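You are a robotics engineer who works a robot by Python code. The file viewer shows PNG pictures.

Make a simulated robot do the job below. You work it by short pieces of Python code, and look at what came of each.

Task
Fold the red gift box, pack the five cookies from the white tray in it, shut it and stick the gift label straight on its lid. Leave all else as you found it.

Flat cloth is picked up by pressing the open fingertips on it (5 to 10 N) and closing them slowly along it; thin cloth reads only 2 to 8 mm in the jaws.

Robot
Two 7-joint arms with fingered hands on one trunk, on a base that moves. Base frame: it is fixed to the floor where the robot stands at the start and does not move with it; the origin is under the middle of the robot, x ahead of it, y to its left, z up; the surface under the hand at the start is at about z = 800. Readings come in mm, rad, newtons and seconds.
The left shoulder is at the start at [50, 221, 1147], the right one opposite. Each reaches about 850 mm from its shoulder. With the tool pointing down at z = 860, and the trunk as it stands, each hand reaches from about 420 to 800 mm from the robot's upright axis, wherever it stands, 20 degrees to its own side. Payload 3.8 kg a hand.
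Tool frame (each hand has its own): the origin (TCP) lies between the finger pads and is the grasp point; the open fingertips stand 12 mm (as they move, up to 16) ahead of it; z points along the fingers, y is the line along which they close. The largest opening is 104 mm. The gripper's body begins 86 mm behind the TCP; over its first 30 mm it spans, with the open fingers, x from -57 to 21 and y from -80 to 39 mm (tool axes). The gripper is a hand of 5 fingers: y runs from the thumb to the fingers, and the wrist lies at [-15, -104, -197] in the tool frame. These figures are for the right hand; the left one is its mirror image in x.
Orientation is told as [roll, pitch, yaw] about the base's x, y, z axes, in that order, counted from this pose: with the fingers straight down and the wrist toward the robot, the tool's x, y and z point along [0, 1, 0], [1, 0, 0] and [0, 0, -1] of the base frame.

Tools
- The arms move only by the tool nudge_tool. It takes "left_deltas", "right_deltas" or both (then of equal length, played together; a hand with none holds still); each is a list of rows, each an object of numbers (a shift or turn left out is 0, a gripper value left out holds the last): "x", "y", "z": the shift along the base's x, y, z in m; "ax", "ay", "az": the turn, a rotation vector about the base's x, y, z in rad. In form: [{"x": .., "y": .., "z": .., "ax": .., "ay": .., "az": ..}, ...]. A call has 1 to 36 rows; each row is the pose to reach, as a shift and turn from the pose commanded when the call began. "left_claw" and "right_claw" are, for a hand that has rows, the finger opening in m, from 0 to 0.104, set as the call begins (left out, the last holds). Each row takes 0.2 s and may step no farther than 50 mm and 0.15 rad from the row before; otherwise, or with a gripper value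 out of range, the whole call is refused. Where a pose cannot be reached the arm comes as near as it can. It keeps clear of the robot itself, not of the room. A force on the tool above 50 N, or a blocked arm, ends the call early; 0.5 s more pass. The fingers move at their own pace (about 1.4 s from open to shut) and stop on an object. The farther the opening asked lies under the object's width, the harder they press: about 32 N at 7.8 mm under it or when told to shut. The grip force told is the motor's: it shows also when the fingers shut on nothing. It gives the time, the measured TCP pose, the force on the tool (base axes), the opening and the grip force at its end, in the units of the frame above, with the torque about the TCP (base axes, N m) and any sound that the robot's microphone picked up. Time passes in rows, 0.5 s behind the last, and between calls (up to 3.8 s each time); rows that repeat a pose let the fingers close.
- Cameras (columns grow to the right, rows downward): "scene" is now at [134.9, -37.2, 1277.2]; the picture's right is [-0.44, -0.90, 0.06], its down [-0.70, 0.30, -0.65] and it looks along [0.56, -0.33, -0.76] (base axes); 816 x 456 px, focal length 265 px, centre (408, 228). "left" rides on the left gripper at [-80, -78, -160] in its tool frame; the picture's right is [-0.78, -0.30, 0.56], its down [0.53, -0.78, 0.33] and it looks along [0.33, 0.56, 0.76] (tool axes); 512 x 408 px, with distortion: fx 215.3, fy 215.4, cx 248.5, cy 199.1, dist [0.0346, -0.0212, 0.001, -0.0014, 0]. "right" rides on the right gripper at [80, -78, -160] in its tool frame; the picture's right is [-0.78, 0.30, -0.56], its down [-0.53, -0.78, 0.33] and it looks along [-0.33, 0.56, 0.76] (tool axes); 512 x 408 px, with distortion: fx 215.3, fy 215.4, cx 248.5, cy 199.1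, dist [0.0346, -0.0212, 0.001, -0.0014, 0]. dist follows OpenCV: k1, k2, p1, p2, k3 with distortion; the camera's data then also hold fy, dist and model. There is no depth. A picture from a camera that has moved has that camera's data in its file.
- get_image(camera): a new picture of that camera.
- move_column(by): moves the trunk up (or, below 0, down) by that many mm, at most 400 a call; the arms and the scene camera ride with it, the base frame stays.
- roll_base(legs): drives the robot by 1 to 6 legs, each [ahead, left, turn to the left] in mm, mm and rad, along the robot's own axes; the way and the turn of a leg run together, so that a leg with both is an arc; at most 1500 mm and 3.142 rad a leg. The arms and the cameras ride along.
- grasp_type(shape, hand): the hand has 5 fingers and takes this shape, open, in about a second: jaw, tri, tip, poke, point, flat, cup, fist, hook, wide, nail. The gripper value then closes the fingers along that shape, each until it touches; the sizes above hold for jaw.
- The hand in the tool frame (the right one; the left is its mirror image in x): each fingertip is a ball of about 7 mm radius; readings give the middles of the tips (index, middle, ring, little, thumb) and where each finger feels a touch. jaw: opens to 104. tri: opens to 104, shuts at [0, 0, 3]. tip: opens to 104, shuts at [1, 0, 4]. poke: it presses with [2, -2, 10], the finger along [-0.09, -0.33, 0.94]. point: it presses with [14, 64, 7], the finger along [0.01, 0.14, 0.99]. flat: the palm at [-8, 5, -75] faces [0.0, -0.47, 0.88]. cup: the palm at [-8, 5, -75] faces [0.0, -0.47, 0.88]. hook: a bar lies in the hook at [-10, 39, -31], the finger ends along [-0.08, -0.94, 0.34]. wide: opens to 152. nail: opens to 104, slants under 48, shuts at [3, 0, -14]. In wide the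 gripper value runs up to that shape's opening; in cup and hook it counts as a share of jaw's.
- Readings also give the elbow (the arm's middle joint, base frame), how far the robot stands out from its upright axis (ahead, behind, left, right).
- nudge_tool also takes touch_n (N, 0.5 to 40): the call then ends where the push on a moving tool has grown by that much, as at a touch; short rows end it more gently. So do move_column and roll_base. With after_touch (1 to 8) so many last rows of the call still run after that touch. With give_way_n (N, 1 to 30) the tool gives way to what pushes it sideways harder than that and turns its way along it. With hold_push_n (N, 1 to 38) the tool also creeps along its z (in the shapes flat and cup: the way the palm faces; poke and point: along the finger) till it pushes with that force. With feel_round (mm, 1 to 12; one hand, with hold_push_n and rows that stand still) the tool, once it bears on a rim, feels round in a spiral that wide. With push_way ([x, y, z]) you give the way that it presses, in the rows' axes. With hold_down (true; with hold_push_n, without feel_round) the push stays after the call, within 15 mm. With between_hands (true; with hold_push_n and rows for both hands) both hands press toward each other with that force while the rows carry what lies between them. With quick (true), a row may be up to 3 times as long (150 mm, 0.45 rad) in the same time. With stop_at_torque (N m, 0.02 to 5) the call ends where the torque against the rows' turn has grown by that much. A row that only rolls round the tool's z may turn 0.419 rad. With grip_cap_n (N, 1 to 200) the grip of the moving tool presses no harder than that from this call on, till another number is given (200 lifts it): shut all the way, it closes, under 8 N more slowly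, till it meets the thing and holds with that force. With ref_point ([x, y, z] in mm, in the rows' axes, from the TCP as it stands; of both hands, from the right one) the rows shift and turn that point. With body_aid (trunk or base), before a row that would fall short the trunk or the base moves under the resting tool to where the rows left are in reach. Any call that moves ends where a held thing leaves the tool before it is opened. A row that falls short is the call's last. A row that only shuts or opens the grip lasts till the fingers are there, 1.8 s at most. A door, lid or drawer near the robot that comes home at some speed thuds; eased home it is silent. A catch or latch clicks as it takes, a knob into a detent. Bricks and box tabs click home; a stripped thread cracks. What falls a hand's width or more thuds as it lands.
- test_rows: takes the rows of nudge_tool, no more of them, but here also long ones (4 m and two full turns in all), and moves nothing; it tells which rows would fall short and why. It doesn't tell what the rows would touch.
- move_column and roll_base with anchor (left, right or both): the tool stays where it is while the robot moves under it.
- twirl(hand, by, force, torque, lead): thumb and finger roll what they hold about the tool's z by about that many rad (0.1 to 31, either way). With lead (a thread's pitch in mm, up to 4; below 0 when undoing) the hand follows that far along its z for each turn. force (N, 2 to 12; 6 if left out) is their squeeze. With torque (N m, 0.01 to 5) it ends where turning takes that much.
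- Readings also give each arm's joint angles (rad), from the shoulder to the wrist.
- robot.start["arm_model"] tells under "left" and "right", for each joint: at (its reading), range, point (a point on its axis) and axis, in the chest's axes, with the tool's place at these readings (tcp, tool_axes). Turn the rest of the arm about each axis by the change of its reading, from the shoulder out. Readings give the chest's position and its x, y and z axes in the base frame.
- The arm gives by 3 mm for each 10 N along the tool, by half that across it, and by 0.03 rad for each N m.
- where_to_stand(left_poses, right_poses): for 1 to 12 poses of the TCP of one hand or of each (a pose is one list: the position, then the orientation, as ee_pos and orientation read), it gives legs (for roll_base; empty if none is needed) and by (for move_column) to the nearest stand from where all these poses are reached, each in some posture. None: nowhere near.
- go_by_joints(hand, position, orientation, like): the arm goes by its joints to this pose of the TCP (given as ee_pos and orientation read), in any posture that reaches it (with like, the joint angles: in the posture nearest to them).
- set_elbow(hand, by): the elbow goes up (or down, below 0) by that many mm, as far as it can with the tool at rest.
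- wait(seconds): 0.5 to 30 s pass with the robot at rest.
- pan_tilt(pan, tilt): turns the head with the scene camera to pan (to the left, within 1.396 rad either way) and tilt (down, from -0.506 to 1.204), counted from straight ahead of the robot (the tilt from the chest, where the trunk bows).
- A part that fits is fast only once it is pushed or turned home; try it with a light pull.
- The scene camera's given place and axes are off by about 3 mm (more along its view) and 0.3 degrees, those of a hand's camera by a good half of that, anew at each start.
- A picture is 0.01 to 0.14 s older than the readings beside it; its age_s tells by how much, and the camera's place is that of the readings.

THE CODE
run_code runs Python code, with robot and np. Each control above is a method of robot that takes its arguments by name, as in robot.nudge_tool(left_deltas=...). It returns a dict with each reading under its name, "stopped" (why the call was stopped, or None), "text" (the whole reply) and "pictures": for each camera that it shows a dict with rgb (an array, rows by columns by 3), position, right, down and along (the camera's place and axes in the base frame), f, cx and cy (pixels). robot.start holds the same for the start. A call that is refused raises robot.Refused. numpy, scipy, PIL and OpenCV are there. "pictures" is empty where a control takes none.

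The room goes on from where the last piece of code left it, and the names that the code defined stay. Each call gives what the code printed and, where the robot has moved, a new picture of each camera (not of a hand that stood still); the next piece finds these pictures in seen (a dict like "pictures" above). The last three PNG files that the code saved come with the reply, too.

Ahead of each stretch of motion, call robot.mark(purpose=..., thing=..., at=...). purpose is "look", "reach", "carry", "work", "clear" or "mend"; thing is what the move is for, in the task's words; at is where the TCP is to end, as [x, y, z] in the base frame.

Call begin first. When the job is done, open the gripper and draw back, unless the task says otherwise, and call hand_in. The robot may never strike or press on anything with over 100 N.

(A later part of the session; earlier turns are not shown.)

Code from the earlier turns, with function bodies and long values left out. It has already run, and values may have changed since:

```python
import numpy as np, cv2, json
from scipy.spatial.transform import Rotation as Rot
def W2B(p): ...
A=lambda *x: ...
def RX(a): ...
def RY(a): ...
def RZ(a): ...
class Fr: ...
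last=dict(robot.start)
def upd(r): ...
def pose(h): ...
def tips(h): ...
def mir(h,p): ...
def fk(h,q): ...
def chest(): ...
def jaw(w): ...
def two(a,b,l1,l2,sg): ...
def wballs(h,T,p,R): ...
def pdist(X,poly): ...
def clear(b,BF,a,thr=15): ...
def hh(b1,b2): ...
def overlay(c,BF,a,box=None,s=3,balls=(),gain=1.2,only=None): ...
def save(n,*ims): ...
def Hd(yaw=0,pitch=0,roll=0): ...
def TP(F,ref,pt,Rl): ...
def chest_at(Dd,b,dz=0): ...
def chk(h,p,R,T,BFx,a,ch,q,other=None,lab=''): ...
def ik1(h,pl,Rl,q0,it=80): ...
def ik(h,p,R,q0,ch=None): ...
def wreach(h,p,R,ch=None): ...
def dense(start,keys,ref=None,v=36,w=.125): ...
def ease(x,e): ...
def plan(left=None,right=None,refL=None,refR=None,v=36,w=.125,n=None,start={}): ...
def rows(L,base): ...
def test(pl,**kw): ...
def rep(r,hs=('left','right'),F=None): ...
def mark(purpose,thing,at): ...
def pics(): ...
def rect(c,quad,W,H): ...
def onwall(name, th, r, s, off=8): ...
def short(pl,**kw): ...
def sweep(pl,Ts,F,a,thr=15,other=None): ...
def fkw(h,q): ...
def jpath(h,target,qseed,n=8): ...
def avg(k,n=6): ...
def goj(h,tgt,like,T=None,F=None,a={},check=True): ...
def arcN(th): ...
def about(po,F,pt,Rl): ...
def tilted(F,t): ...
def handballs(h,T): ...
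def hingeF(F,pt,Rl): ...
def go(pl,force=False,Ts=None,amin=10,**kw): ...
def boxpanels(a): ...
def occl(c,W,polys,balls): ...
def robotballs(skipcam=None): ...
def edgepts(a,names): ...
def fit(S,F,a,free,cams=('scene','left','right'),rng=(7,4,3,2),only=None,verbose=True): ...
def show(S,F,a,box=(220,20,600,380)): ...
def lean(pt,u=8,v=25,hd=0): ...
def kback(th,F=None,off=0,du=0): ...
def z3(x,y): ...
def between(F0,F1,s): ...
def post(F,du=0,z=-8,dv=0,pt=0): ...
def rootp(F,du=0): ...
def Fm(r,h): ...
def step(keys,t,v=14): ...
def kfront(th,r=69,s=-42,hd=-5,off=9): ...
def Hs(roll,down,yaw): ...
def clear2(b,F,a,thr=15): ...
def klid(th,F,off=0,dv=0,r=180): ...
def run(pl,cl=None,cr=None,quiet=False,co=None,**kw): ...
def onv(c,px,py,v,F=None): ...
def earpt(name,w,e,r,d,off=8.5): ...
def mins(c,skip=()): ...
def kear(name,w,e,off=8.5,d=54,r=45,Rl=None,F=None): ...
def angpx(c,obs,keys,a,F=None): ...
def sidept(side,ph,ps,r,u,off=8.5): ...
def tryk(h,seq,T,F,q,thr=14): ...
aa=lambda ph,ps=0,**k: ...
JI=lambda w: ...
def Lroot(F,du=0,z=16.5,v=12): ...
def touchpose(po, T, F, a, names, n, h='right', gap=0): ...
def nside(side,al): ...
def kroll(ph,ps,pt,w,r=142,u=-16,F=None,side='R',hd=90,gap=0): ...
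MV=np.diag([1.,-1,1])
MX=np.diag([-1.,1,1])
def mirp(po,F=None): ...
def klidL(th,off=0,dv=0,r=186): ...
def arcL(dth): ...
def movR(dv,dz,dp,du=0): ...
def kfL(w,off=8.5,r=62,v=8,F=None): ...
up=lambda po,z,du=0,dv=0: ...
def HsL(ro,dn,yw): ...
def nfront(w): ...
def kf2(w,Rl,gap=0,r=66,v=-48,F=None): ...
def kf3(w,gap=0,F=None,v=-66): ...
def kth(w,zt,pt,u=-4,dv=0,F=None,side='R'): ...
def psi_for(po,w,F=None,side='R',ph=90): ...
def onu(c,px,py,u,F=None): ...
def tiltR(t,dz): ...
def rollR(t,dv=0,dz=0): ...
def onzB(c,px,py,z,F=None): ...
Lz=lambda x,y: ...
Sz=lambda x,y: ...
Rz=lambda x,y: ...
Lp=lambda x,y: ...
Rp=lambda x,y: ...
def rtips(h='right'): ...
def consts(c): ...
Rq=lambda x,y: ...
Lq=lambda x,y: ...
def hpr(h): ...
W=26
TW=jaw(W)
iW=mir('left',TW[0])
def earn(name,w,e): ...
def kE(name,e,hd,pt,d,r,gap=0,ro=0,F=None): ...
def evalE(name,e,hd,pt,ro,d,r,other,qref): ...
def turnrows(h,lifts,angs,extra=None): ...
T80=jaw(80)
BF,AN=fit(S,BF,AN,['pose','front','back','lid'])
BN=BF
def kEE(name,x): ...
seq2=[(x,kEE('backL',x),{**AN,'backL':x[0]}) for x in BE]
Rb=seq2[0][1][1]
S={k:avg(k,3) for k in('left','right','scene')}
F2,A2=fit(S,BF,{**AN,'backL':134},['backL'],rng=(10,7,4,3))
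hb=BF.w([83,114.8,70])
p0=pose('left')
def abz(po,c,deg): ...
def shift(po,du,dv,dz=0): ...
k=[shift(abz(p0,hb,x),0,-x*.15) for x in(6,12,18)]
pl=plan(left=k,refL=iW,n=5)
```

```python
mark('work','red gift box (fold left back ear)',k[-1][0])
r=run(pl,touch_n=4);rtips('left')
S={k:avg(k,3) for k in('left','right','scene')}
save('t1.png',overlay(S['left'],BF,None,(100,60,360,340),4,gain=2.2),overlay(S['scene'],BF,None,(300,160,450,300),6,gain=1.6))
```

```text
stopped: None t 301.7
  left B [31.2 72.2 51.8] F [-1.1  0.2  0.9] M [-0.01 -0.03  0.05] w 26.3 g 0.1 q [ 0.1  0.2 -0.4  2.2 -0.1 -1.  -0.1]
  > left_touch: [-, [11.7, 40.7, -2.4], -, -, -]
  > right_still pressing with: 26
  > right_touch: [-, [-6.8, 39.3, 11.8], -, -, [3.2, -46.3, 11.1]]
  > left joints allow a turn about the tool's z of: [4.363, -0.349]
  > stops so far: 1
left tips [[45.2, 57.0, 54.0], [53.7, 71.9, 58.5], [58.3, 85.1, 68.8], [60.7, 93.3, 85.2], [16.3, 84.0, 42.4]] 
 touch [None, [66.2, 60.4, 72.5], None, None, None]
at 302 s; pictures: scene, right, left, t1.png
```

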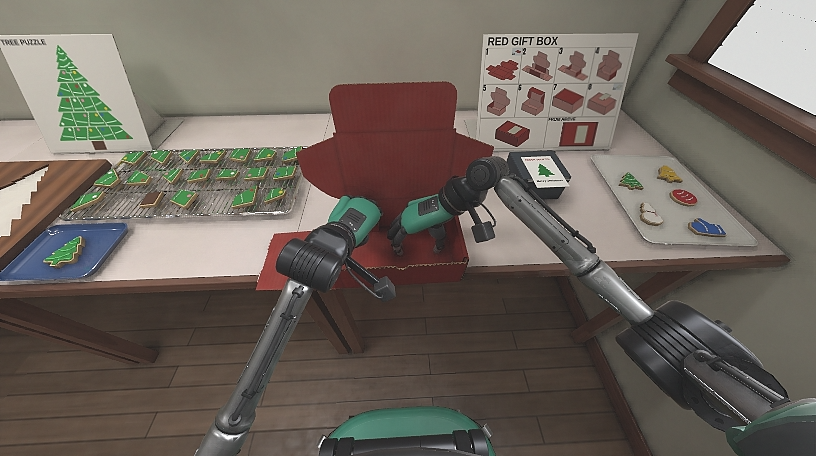

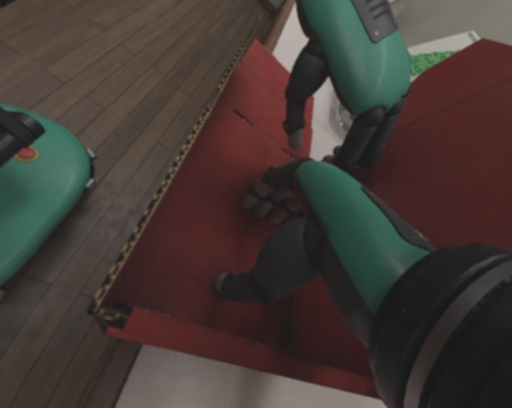

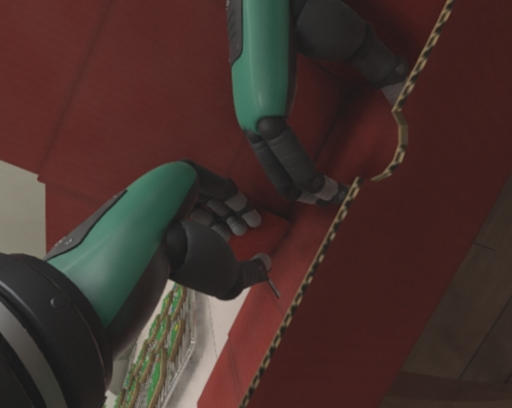

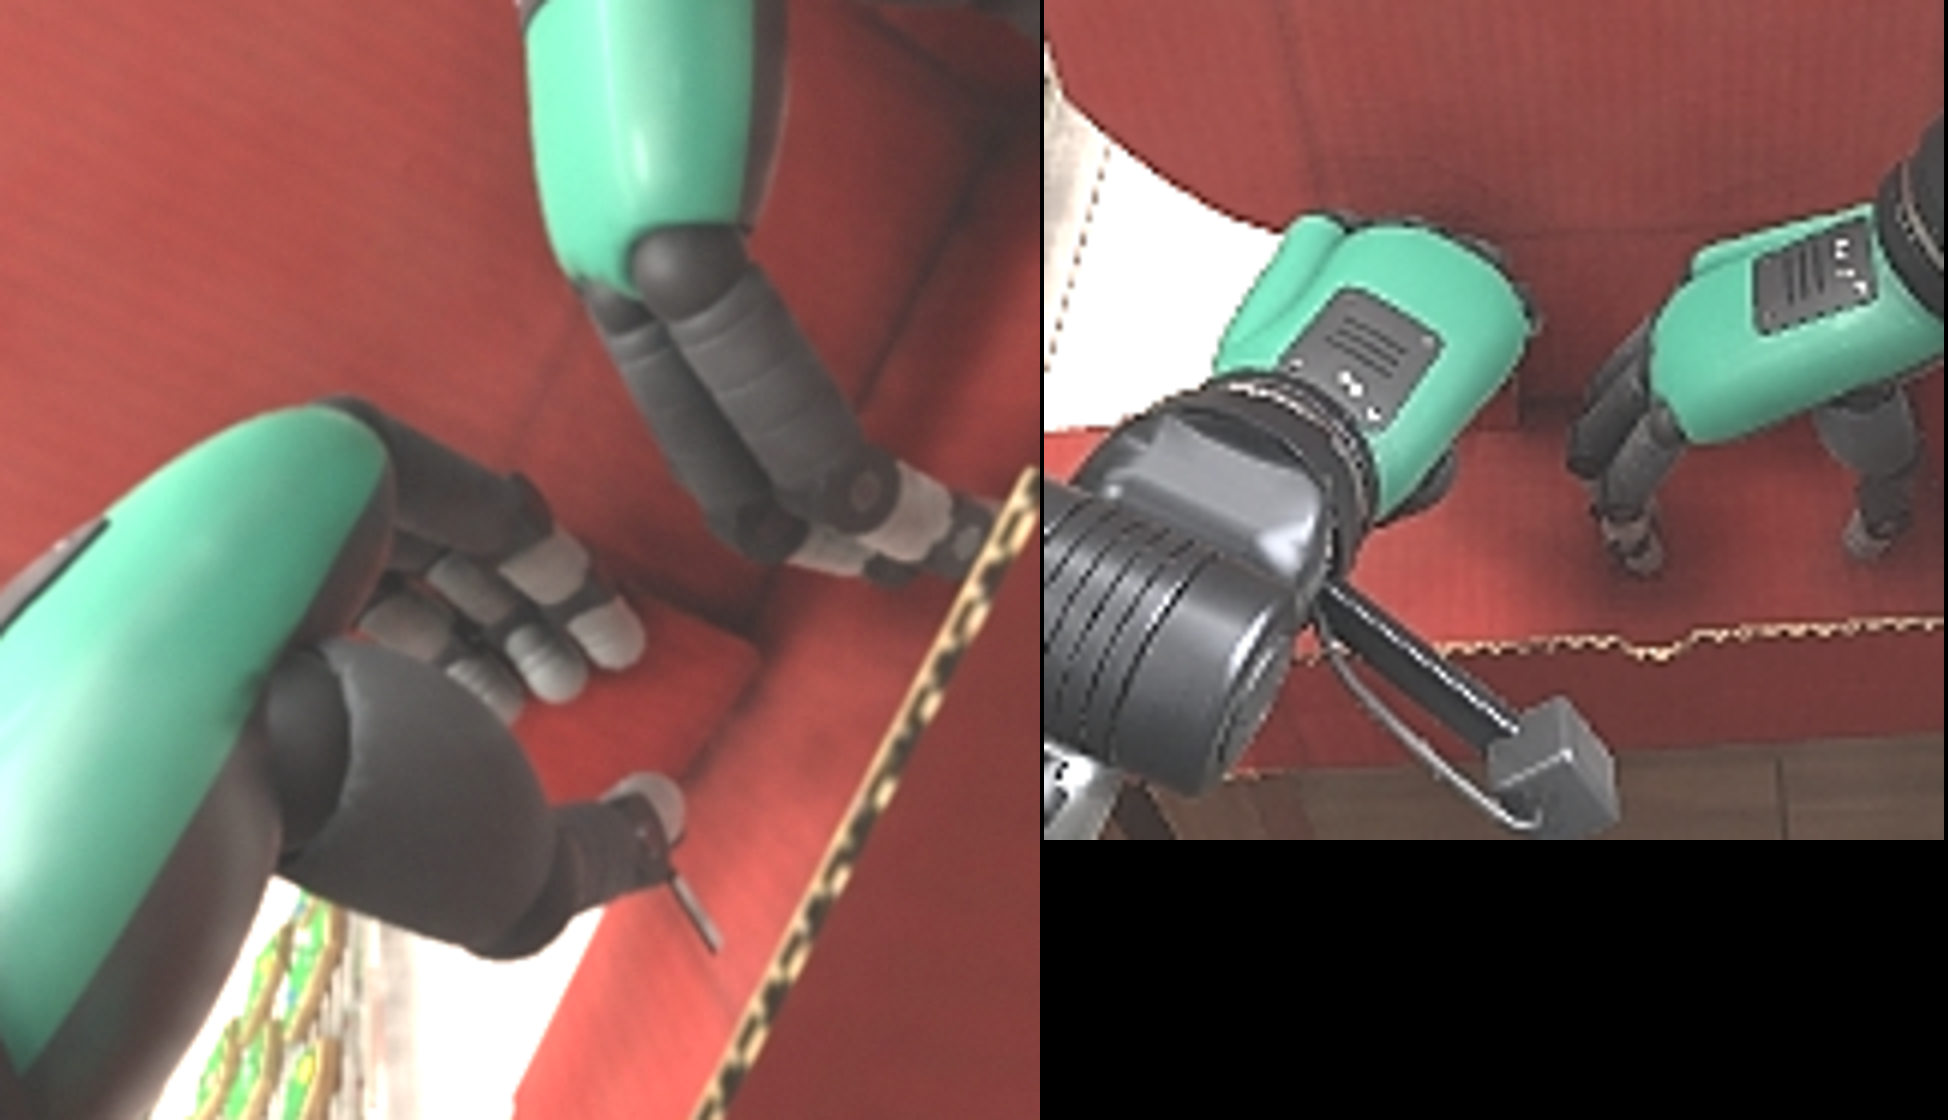

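```python
AN['backL']=80
FE=[(0,-68,25,48,40,14,0),(0,-68,25,48,40,0,0),(30,-72,25,50,40,0,0),(60,-78,25,52,40,0,0),(90,-86,25,52,40,0,0),(115,-90,23,52,42,0,0),(138,-92,20,52,44,0,0),(160,-92,18,52,44,0,0)]
seq=[(x,kEE('frontL',x),{**AN,'frontL':x[0]}) for x in FE]
q=tryk('left',seq,TW,BN,np.array(last['left_joint angles']),9)
for s_ in seq: print([BN.l(s_[1][0]+s_[1][1]@t).round().tolist() for t in mir('left',TW)])
st=seq[0][1]
k=[TP(BF,iW,[22,78,74],Hd(-42,22,15)),TP(BF,iW,[-18,122,112],Hd(-56,22,8)),TP(BF,iW,[-100,158,116],Hd(-66,24,2)),up(st,50,-4),st]
pl=plan(left=k,refL=iW,v=30);print(short(pl))
print(sweep(pl,{'left':TW},BF,{**AN,'backL':160},thr=16))
```

```text
(0, -68, 25, 48, 40, 14, 0) [-0.7  1.   0.3  2.3  1.8 -0.8 -1.2] e 0 0.0 mg 0.2 wr 306 elb [-470.  480.  220.] {}
(0, -68, 25, 48, 40, 0, 0) [-0.5  1.   0.2  2.2  1.8 -0.8 -1.2] e 0 0.0 mg 0.27 wr 323 elb [-450.  490.  210.] {'frontL:r1': 3, 'frontL:r2': -1, 'frontL:l2': -8}
(30, -72, 25, 50, 40, 0, 0) [-0.2  1.   0.   2.1  1.9 -0.9 -1.2] e 0 0.0 mg 0.44 wr 367 elb [-400.  490.  200.] {'frontL:r2': 0}
(60, -78, 25, 52, 40, 0, 0) [ 0.2  1.  -0.3  1.9  1.9 -1.  -1.2] e 0 0.0 mg 0.62 wr 411 elb [-340.  480.  180.] {'frontL:i1': 9, 'frontL:i2': 9, 'frontL:m1': 7, 'frontL:m2': 0, 'frontL:r2': 4}
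(90, -86, 25, 52, 40, 0, 0) [ 0.4  0.8 -0.4  1.8  1.9 -1.2 -1.2] e 0 0.0 mg 0.75 wr 440 elb [-300.  450.  160.] {'frontL:i1': 2, 'frontL:i2': 2, 'frontL:m1': 8, 'frontL:m2': 0, 'backL:r2': -4, 'backL:l2': -1}
(115, -90, 23, 52, 42, 0, 0) [ 0.5  0.8 -0.5  1.8  1.8 -1.2 -1.2] e 0 0.0 mg 0.76 wr 443 elb [-280.  440.  160.] {'frontL:i1': 2, 'frontL:i2': 0, 'frontL:m2': 5}
(138, -92, 20, 52, 44, 0, 0) [ 0.5  0.8 -0.5  1.8  1.7 -1.2 -1.1] e 0 0.0 mg 0.72 wr 434 elb [-270.  430.  160.] {'frontL:i1': 3, 'frontL:i2': 0}
(160, -92, 18, 52, 44, 0, 0) [ 0.5  0.8 -0.6  1.9  1.7 -1.2 -1.1] e 0 0.0 mg 0.64 wr 417 elb [-270.  440.  160.] {'frontL:i1': 3, 'frontL:i2': 0}
[[-148.0, 163.0, 37.0], [-132.0, 169.0, 37.0], [-117.0, 176.0, 41.0], [-105.0, 186.0, 54.0], [-156.0, 200.0, 21.0]]
[[-123.0, 163.0, 39.0], [-107.0, 169.0, 38.0], [-92.0, 176.0, 42.0], [-80.0, 186.0, 55.0], [-131.0, 200.0, 22.0]]
[[-84.0, 175.0, 41.0], [-68.0, 180.0, 40.0], [-53.0, 186.0, 45.0], [-40.0, 196.0, 57.0], [-90.0, 213.0, 24.0]]
[[-44.0, 156.0, 43.0], [-27.0, 159.0, 43.0], [-11.0, 164.0, 47.0], [2.0, 172.0, 60.0], [-46.0, 194.0, 27.0]]
[[-28.0, 125.0, 44.0], [-11.0, 126.0, 44.0], [5.0, 128.0, 48.0], [20.0, 134.0, 60.0], [-25.0, 163.0, 27.0]]
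[[-29.0, 101.0, 46.0], [-12.0, 101.0, 46.0], [4.0, 102.0, 50.0], [19.0, 107.0, 63.0], [-23.0, 139.0, 31.0]]
[[-38.0, 83.0, 47.0], [-21.0, 82.0, 47.0], [-4.0, 82.0, 51.0], [11.0, 86.0, 64.0], [-30.0, 122.0, 34.0]]
[[-53.0, 69.0, 46.0], [-36.0, 69.0, 46.0], [-20.0, 68.0, 50.0], [-5.0, 71.0, 64.0], [-46.0, 108.0, 35.0]]
N=13 every row is in reach
{'l:backL': (6, 'r2', 0), 'hands': (28, 'i2', 'r1', 0), 'l:frontL': (14, 'l2', 12)}
at 302 s; pictures: scene
```

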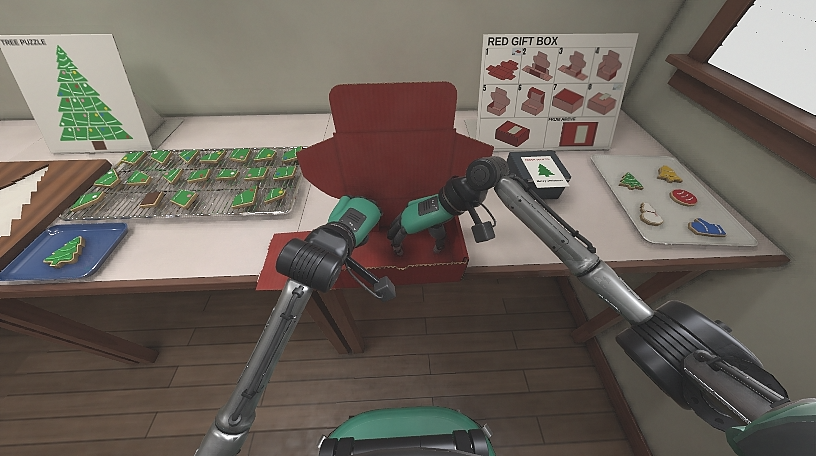

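```python
mark('reach','red gift box (left front ear)',st[0])
r=go(pl,Ts={'left':TW})
S={k:avg(k,3) for k in('left','right','scene')}
F2,A2=fit(S,BF,{**AN,'backL':84},['backL'],rng=(14,10,7,4,3));show(S,F2,A2)
```

```text
stopped: None t 305.4
  left B [-149.5  183.8   32.3] F [ 0.3 -0.5 -0.2] M [-0.01 -0.    0.  ] w 26.1 g 0.1 q [-0.5  0.6  0.3  2.3  1.6 -1.2 -1.1]
  > right_still pressing with: 26
  > right_touch: [[10.0, 39.7, 10.6], -, -, -, [3.6, -44.1, 11.2]]
  > left joints allow a turn about the tool's z of: [2.967, -0.524]
  > stops so far: 1
fit: table [38.9 15.   0.5] yaw 0.88 {'backL': '83.4±0.6'} {'scene': 448, 'left': 190, 'right': 124} med 0.65
at 305 s; pictures: scene, right, left, t1.png, t2.png
```

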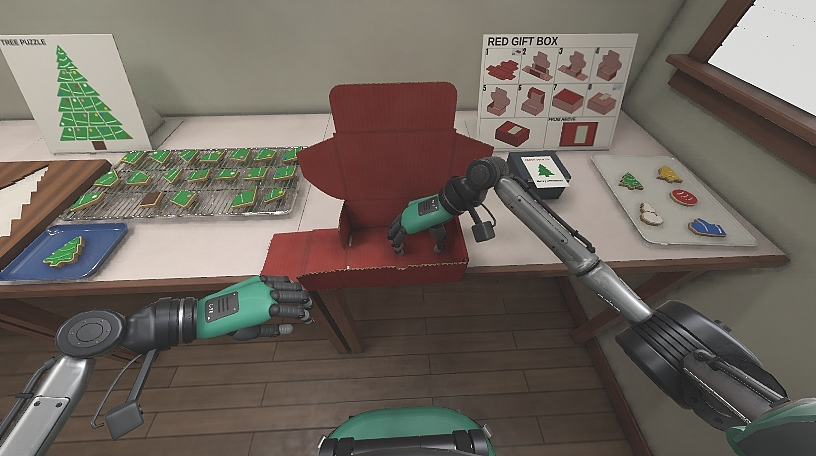

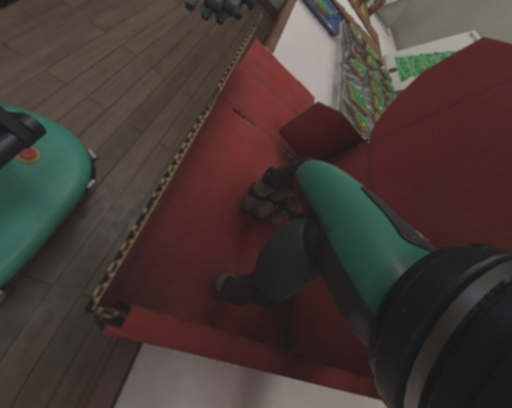

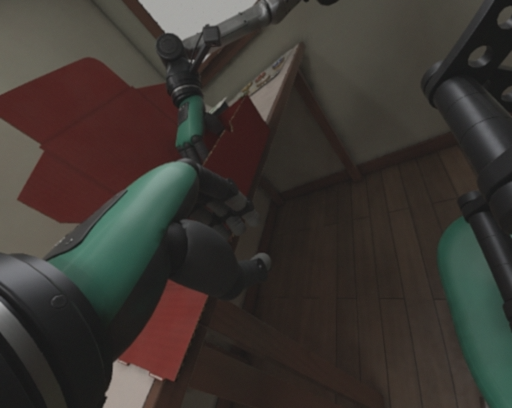

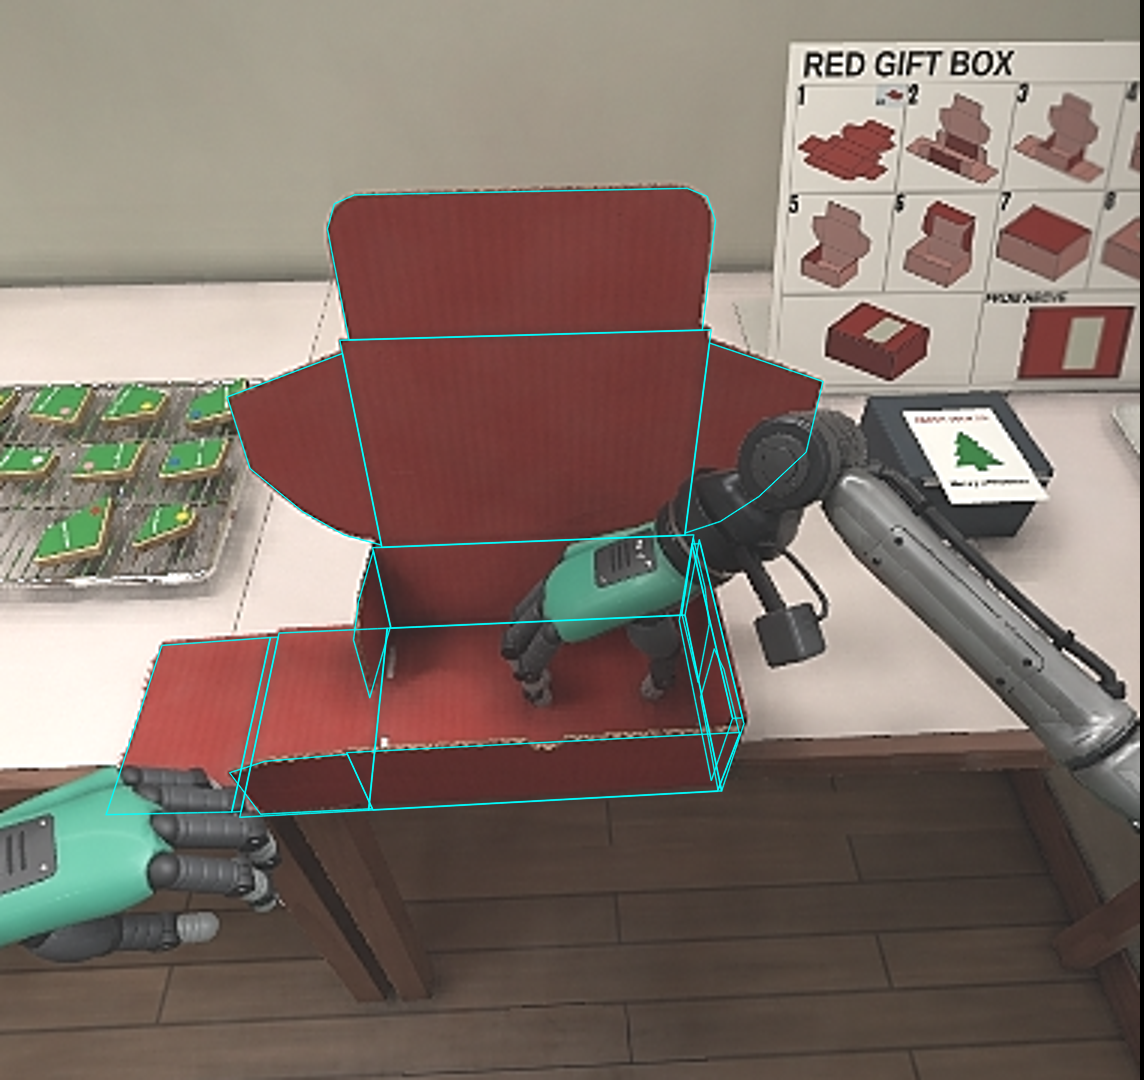

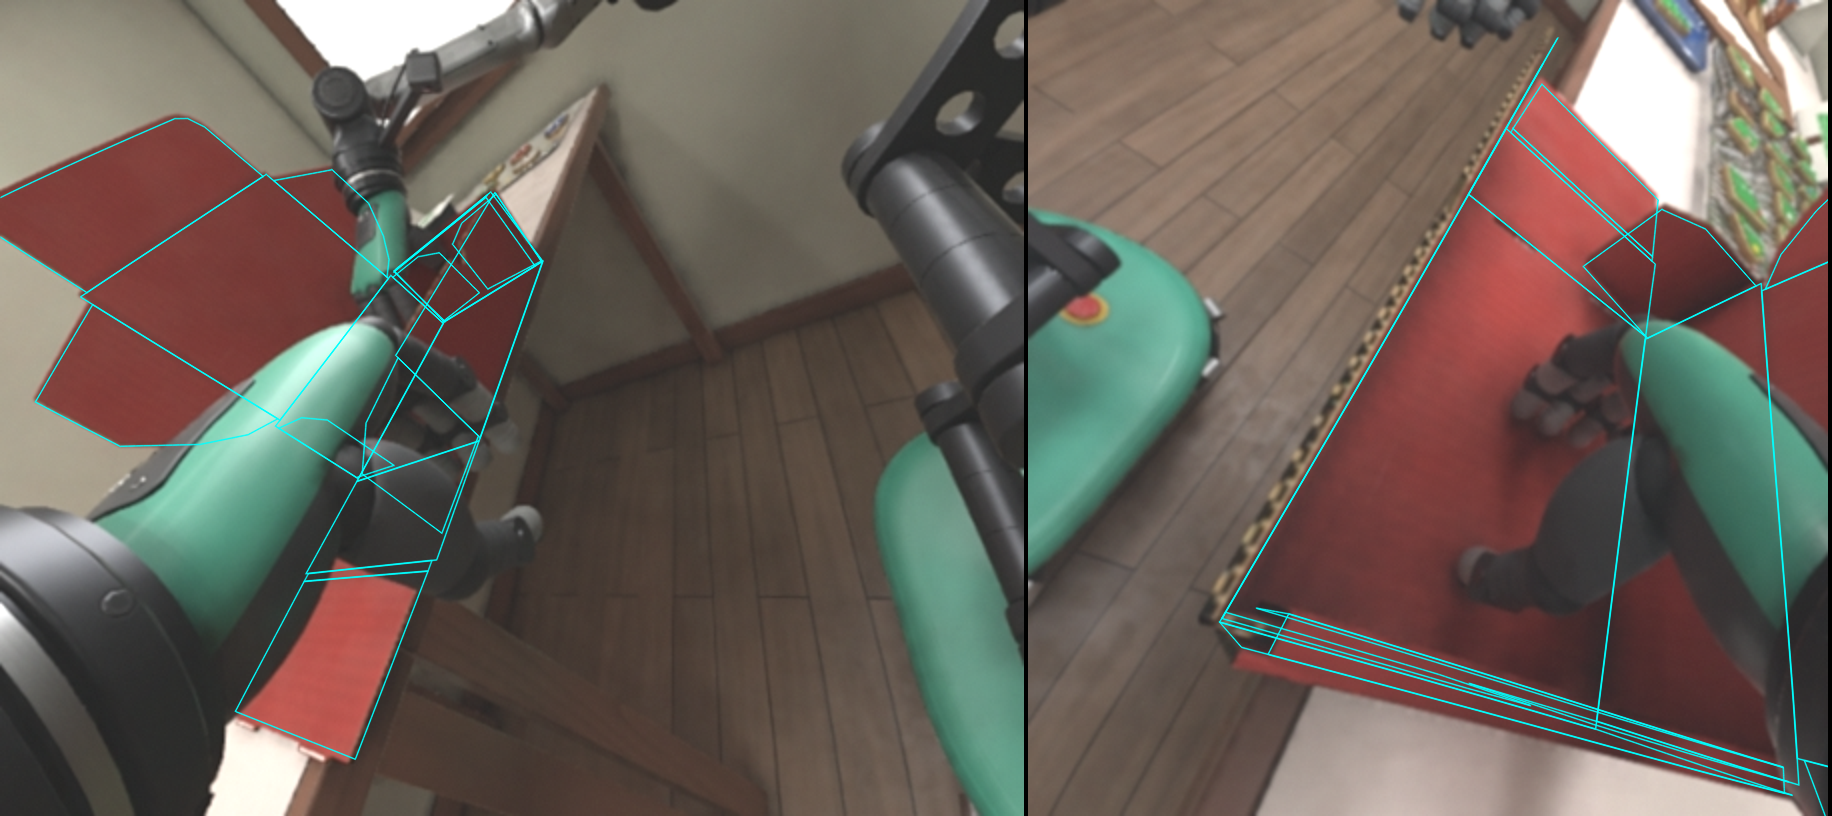

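```python
AN['backL']=83.4
FE[-1]=(163,-92,18,52,44,0,0)
k=[kEE('frontL',x) for x in FE[2:]]
k=[TP(BF,iW,[-116,166,39],Hd(-69,25,0))]+k
pl=plan(left=k,refL=iW,v=19);print(short(pl))
print(sweep(pl,{'left':TW},BF,{**AN,'frontL':180,'backL':160},thr=12))
mark('work','red gift box (fold left front ear)',k[-1][0])
r=go(pl,Ts={'left':TW});rtips('left')
S={k:avg(k,3) for k in('left','right','scene')}
F2,A2=fit(S,BF,{**AN,'frontL':163},['pose','frontL','backL'],rng=(7,4,3));show(S,F2,A2)
```

```text
N=13 every row is in reach
{'hands': (42, 'r1', 'i1', 12)}
stopped: None t 309.0
  left B [-49.4  87.   43.4] F [ 0.8  0.1 -0.5] M [-0.02  0.03  0.03] w 26.7 g 0.0 q [ 0.4  0.6 -0.3  1.9  1.5 -1.4 -1. ]
  > left_touch: [[-13.3, 31.2, -8.8], -, -, -, -]
  > right_still pressing with: 26
  > right_touch: [[10.6, 39.7, 10.4], -, -, -, [3.6, -46.3, 10.9]]
  > left joints allow a turn about the tool's z of: [2.443, -2.618]
  > stops so far: 1
left tips [[-55.9, 65.5, 45.6], [-38.6, 66.2, 44.9], [-22.2, 65.8, 49.2], [-8.9, 69.0, 61.4], [-48.3, 106.3, 34.6]] 
 touch [[-63.5, 60.5, 61.5], None, None, None, None]
fit: table [40.2 15.   0.5] yaw 0.79 {'frontL': '168.5±1.0', 'backL': '81.8±0.6'} {'scene': 368, 'left': 147, 'right': 66} med 0.49
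at 309 s; pictures: scene, left, t1.png, t2.png
```

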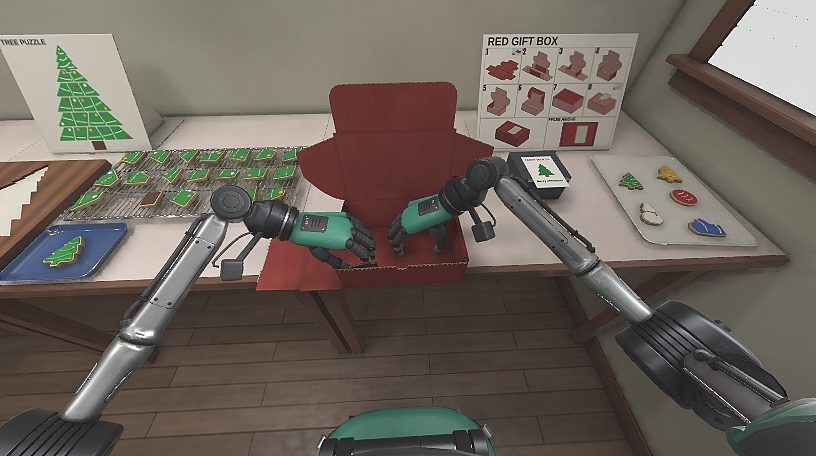

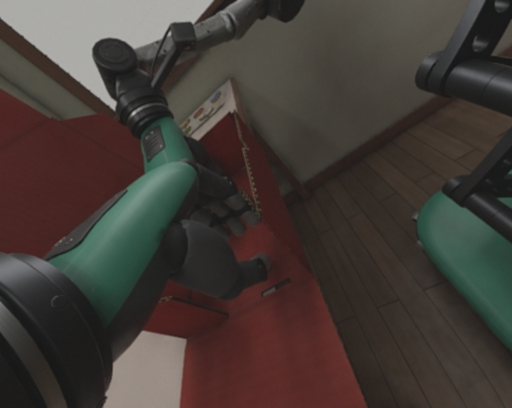

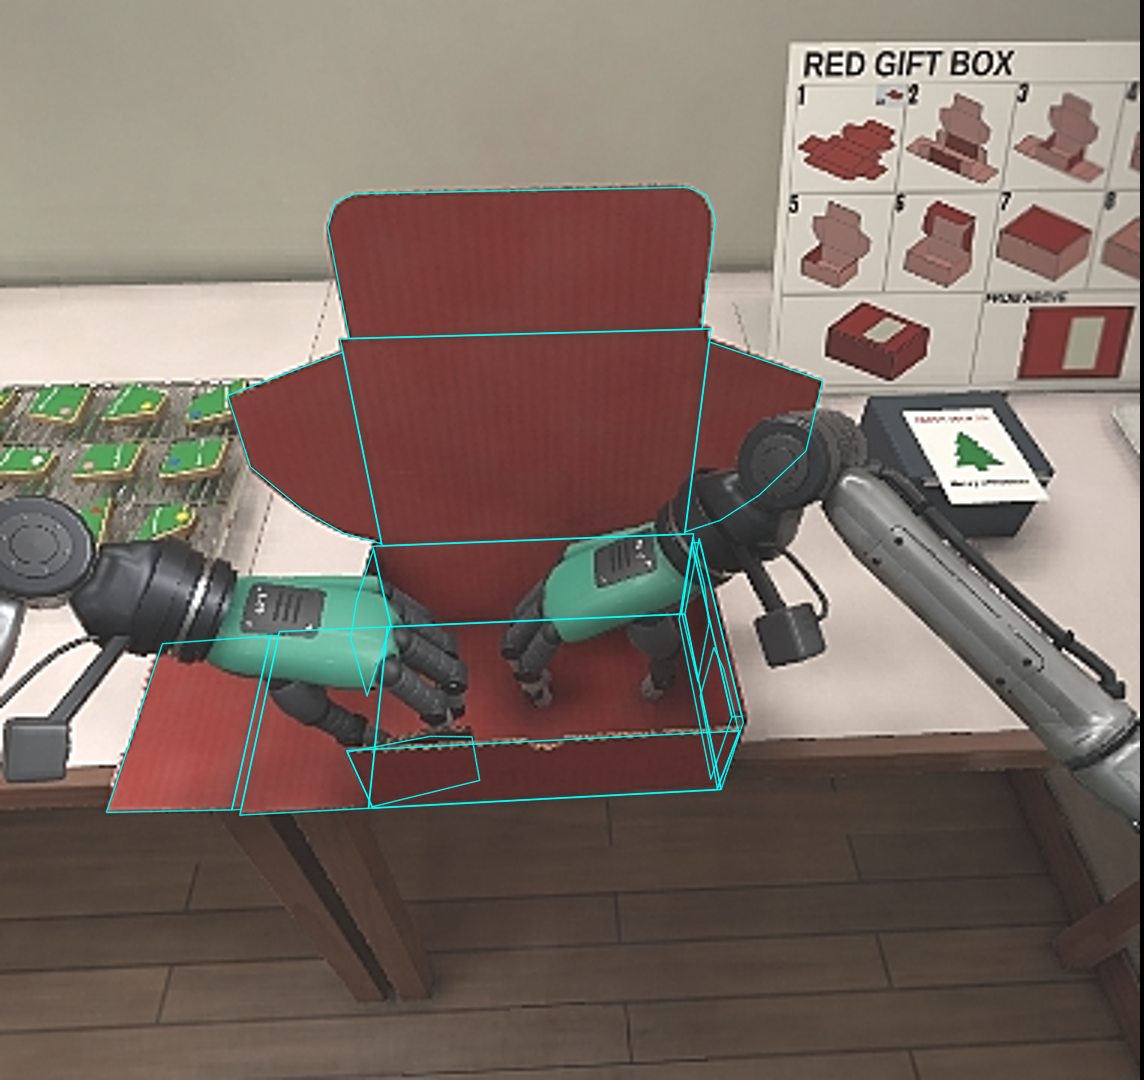

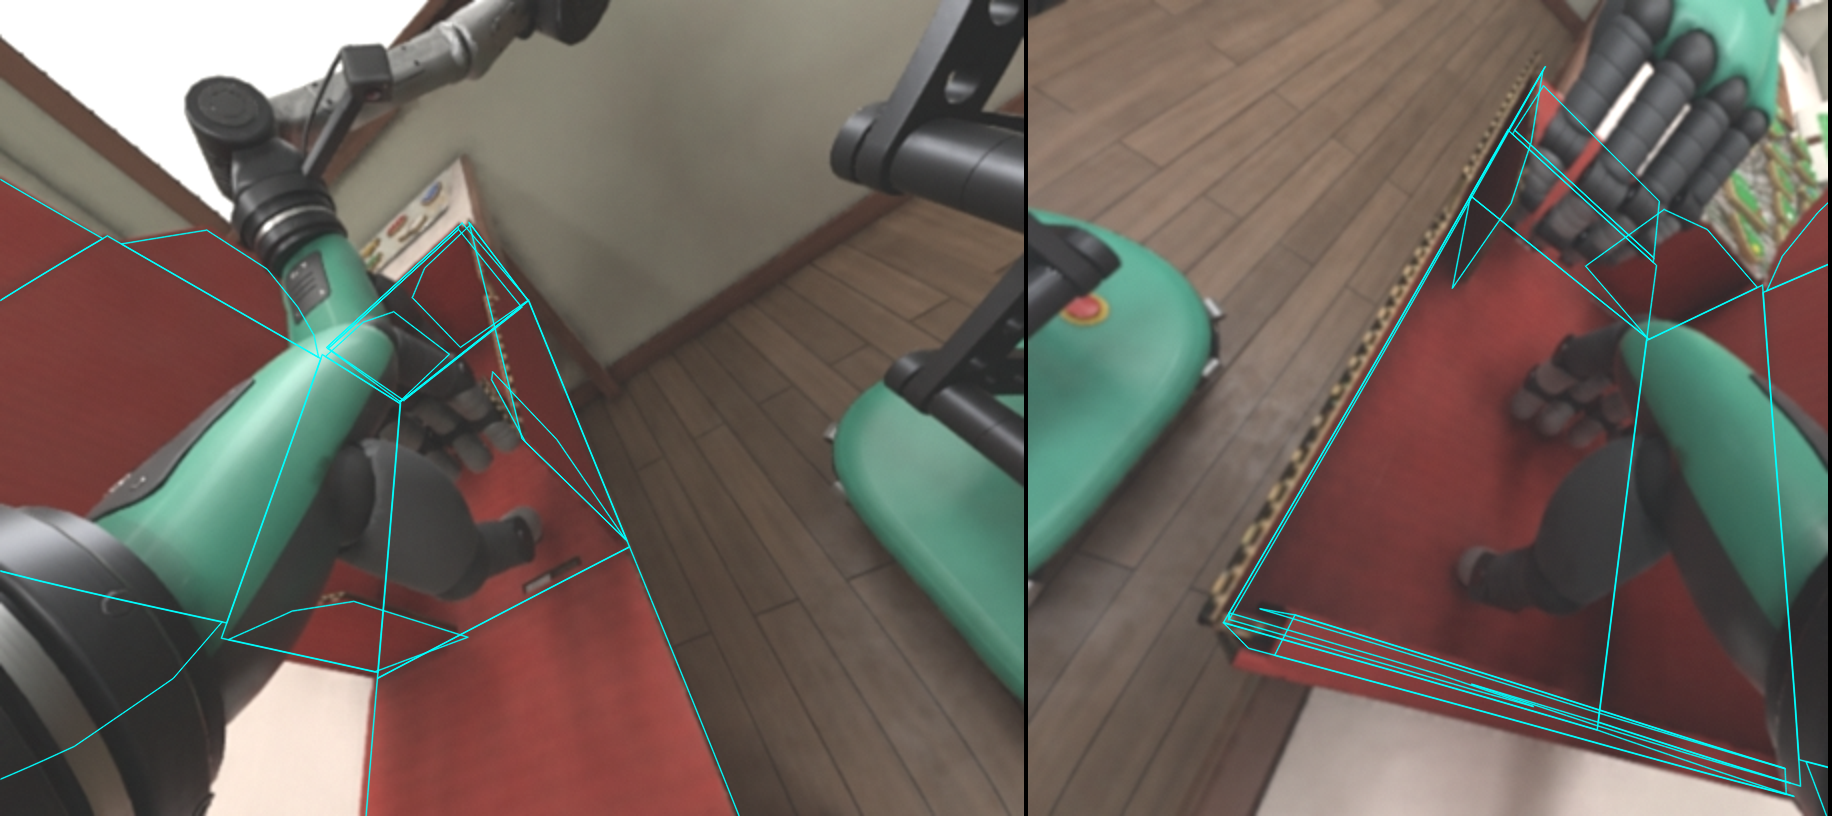

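```python
W=30;TW=jaw(W);iW=mir('left',TW[0]);tW=mir('left',TW[4])
HsM=lambda a,b,c: MV@Hs(a,b,c)@MX
def slerpR(Ra,Rb,t): return Rot.from_rotvec(Rot.from_matrix(Rb@Ra.T).as_rotvec()*t).as_matrix()@Ra
RA=HsM(-8,0,22);RB=Hd(-88,58)
def kth2(zt,pt,ro,u=8,dv=0,hd=-90,F=None): return TP(F or BF,tW,[u,128+dv,zt],Hd(hd,pt,ro))
def kl(ph,ps,u,t,r=119): return TP(BF,iW,sidept('L',ph,ps,r,u,9.5),slerpR(RA,RB,t))
AE={**AN,'frontL':88,'backL':88}
L=[('pre',TP(BF,iW,[-100,240,-18],RA),{}),('K1',TP(BF,iW,[-66,238,-15],RA),{})]
for ph,ps,u,t in((14,10,-62,0),(30,16,-56,.08),(45,20,-44,.3),(60,22,-28,.58),(75,25,-10,.84)): L.append(((ph,ps),kl(ph,ps,u,t),{'sideL':ph,'inL':ps}))
for zt,pt,ro,u,ps in((80,56,0,4,37),(77,44,0,8,63),(74,32,3,8,87),(66,20,8,10,119),(52,10,16,12,144),(31,2,26,14,159)): L.append(((zt,pt),kth2(zt,pt,ro,u),{'sideL':89,'inL':ps}))
q=tryk('left',[(a,b,{**AE,**c}) for a,b,c in L],TW,BF,np.array(last['left_joint angles']),10)
for a,b,c in L: print(a,BF.l(b[0]+b[1]@iW).round(),BF.l(b[0]+b[1]@tW).round(),hh(wballs('left',TW,*b),wballs('right',tips('right'),*pose('right'))))
```

```text
pre [-0.6  0.2  0.3  1.9  2.1 -0.8 -0.3] e 0 0.0 mg 0.54 wr 412 elb [-550.  310.  130.] {}
K1 [-0.5  0.2  0.3  1.9  2.1 -0.7 -0.2] e 0 0.0 mg 0.62 wr 419 elb [-520.  310.  110.] {'inL:i1': 2, 'inL:i2': 4}
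(14, 10) [-0.6  0.3  0.3  2.   2.  -0.7 -0.1] e 0 0.0 mg 0.51 wr 385 elb [-530.  320.  120.] {'inL:i2': 1}
(30, 16) [-0.5  0.2  0.3  2.   2.  -0.8 -0.1] e 0 0.0 mg 0.47 wr 375 elb [-520.  320.  110.] {'inL:i2': 1}
(45, 20) [-0.3  0.2  0.3  1.9  2.1 -1.  -0.5] e 0 0.0 mg 0.6 wr 407 elb [-470.  310.   90.] {'inL:i2': 1, 'inL:t2': 10}
(60, 22) [-0.   0.3  0.3  1.7  2.1 -1.3 -0.9] e 0 0.0 mg 0.65 wr 452 elb [-400.  320.   70.] {'inL:i2': 1, 'inL:m2': 6}
(75, 25) [ 0.2  0.3  0.2  1.5  2.  -1.5 -1.2] e 0 0.0 mg 0.5 wr 486 elb [-320.  330.   80.] {'inL:i2': 1, 'inL:m2': 2, 'inL:r2': 7}
(80, 56) [ 0.4  0.3 -0.   1.5  1.9 -1.6 -1.4] e 0 0.0 mg 0.43 wr 500 elb [-270.  330.  100.] {'backL:t2': 7, 'sideL:t2': 0, 'ridgeL:t2': 1, 'inL:i2': -5, 'inL:m2': -6, 'inL:r2': -1, 'inL:t2': 6}
(77, 44) [ 0.4  0.4 -0.1  1.6  1.8 -1.5 -1.3] e 0 0.0 mg 0.49 wr 483 elb [-270.  350.  110.] {'backL:t2': 4, 'sideL:t2': 0, 'ridgeL:t2': 3, 'inL:i2': -3, 'inL:m2': -3, 'inL:r2': 1, 'inL:t2': 8}
(74, 32) [ 0.5  0.5 -0.2  1.7  1.7 -1.5 -1.2] e 0 0.0 mg 0.54 wr 460 elb [-260.  370.  120.] {'backL:t2': 3, 'sideL:t2': 0, 'ridgeL:t2': 5, 'inL:i2': -3, 'inL:m2': -2, 'inL:r2': 3}
(66, 20) [ 0.5  0.6 -0.3  1.8  1.5 -1.4 -1.2] e 0 0.0 mg 0.6 wr 435 elb [-260.  390.  130.] {'backL:t2': 2, 'sideL:t2': 0, 'ridgeL:t2': 9, 'inL:i2': -2, 'inL:m2': 0, 'inL:r2': 5}
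(52, 10) [ 0.5  0.6 -0.4  1.9  1.3 -1.3 -1.1] e 0 0.0 mg 0.6 wr 407 elb [-270.  400.  130.] {'backL:t2': 2, 'sideL:t2': 1, 'inL:i2': -2, 'inL:m2': 0, 'inL:r2': 6}
(31, 2) [ 0.4  0.6 -0.4  2.   1.  -1.2 -1.1] e 0 0.0 mg 0.49 wr 380 elb [-290.  400.  130.] {'backL:t2': 2, 'sideL:t1': 8, 'sideL:t2': 1, 'ridgeL:t1': 8, 'inL:i2': -2, 'inL:m2': 1, 'inL:r2': 6}
pre [-100.  240.  -18.] [-143.  224.  -18.] (244, 'i2', 'i1')
K1 [-66. 238. -15.] [-109.  222.  -15.] (230, 't2', 'i1')
(14, 10) [-62. 235.  26.] [-105.  219.   26.] (218, 't2', 'i1')
(30, 16) [-56. 222.  61.] [-99. 209.  55.] (203, 'i2', 'm1')
(45, 20) [-44. 201.  88.] [-84. 197.  66.] (181, 'm2', 'm1')
(60, 22) [-28. 175. 107.] [-54. 184.  71.] (156, 'm2', 'm1')
(75, 25) [-10. 144. 118.] [-17. 164.  78.] (129, 'm2', 'm1')
(80, 56) [ -2. 102. 117.] [  4. 128.  80.] (89, 'm2', 'm1')
(77, 44) [  2.  95. 108.] [  8. 128.  77.] (79, 'm2', 'm1')
(74, 32) [ 1. 89. 97.] [  8. 128.  74.] (70, 'm2', 'm1')
(66, 20) [ 2. 85. 79.] [ 10. 128.  66.] (60, 'm2', 'm1')
(52, 10) [ 4. 84. 57.] [ 12. 128.  52.] (51, 'm1', 'm1')
(31, 2) [ 8. 83. 29.] [ 14. 128.  31.] (34, 'm1', 'm1')
at 309 s; pictures: none, as the robot has not moved
```

```python
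p0=pose('left');Rc=BF.R.T@p0[1]
k=[TP(BF,iW,[-48,74,82],Rc),TP(BF,iW,[-52,120,118],slerpR(Rc,RA,.18)),TP(BF,iW,[-90,200,95],slerpR(Rc,RA,.6)),TP(BF,iW,[-108,238,25],slerpR(Rc,RA,.93)),TP(BF,iW,[-96,240,-17],RA)]
pl=plan(left=k,refL=iW,v=34);print(short(pl))
print(sweep({'left':pl['left'][4:]},{'left':TW},BF,AE,thr=16))
print([BF.l(x[0]+x[1]@tW).round().tolist() for x in pl['left'][:7]])
```

```text
N=20 every row is in reach
{'hands': (116, 'm2', 'palm', 0)}
[[-45.0, 111.0, 49.0], [-42.0, 120.0, 74.0], [-46.0, 133.0, 86.0], [-52.0, 148.0, 95.0], [-60.0, 161.0, 96.0], [-69.0, 171.0, 93.0], [-79.0, 180.0, 90.0]]
at 309 s; pictures: scene
```

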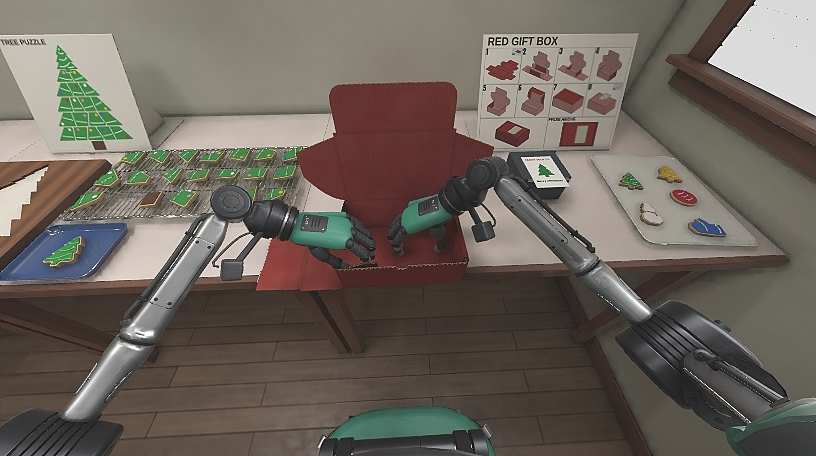

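```python
mark('reach','red gift box (left side flap)',k[-1][0])
r=go(pl,Ts={'left':TW},cl=W);rtips('left')
S={k:avg(k,3) for k in('left','right','scene')}
F2,A2=fit(S,BF,{**AN,'frontL':86,'backL':86},['pose','frontL','backL','front','back'],rng=(7,4,3));show(S,F2,A2)
```

```text
stopped: None t 313.3
  left B [-117.7  234.5  -19.8] F [ 0.2 -0.5  0.6] M [-0.01 -0.01  0.  ] w 30.4 g 0.1 q [-0.6  0.2  0.3  1.9  2.1 -0.8 -0.3]
  > right_still pressing with: 26
  > right_touch: [[9.8, 39.2, 10.8], -, -, -, [3.9, -46.4, 10.9]]
  > left joints allow a turn about the tool's z of: [2.618, -3.491]
  > stops so far: 1
left tips [[-95.3, 239.0, -16.5], [-97.0, 238.3, -33.9], [-99.4, 242.6, -51.1], [-105.9, 254.6, -64.1], [-137.4, 224.8, -17.3]] 
 touch [[-90.5, 254.4, -10.2], None, None, None, None]
fit: table [39.5 15.2  0.5] yaw 0.8 {'frontL': '87.9±0.6', 'backL': '83.2±0.6', 'front': '86.0±0.3', 'back': '86.0±0.1'} {'scene': 503, 'left': 349, 'right': 122} med 0.56
at 313 s; pictures: scene, left, t1.png, t2.png
```

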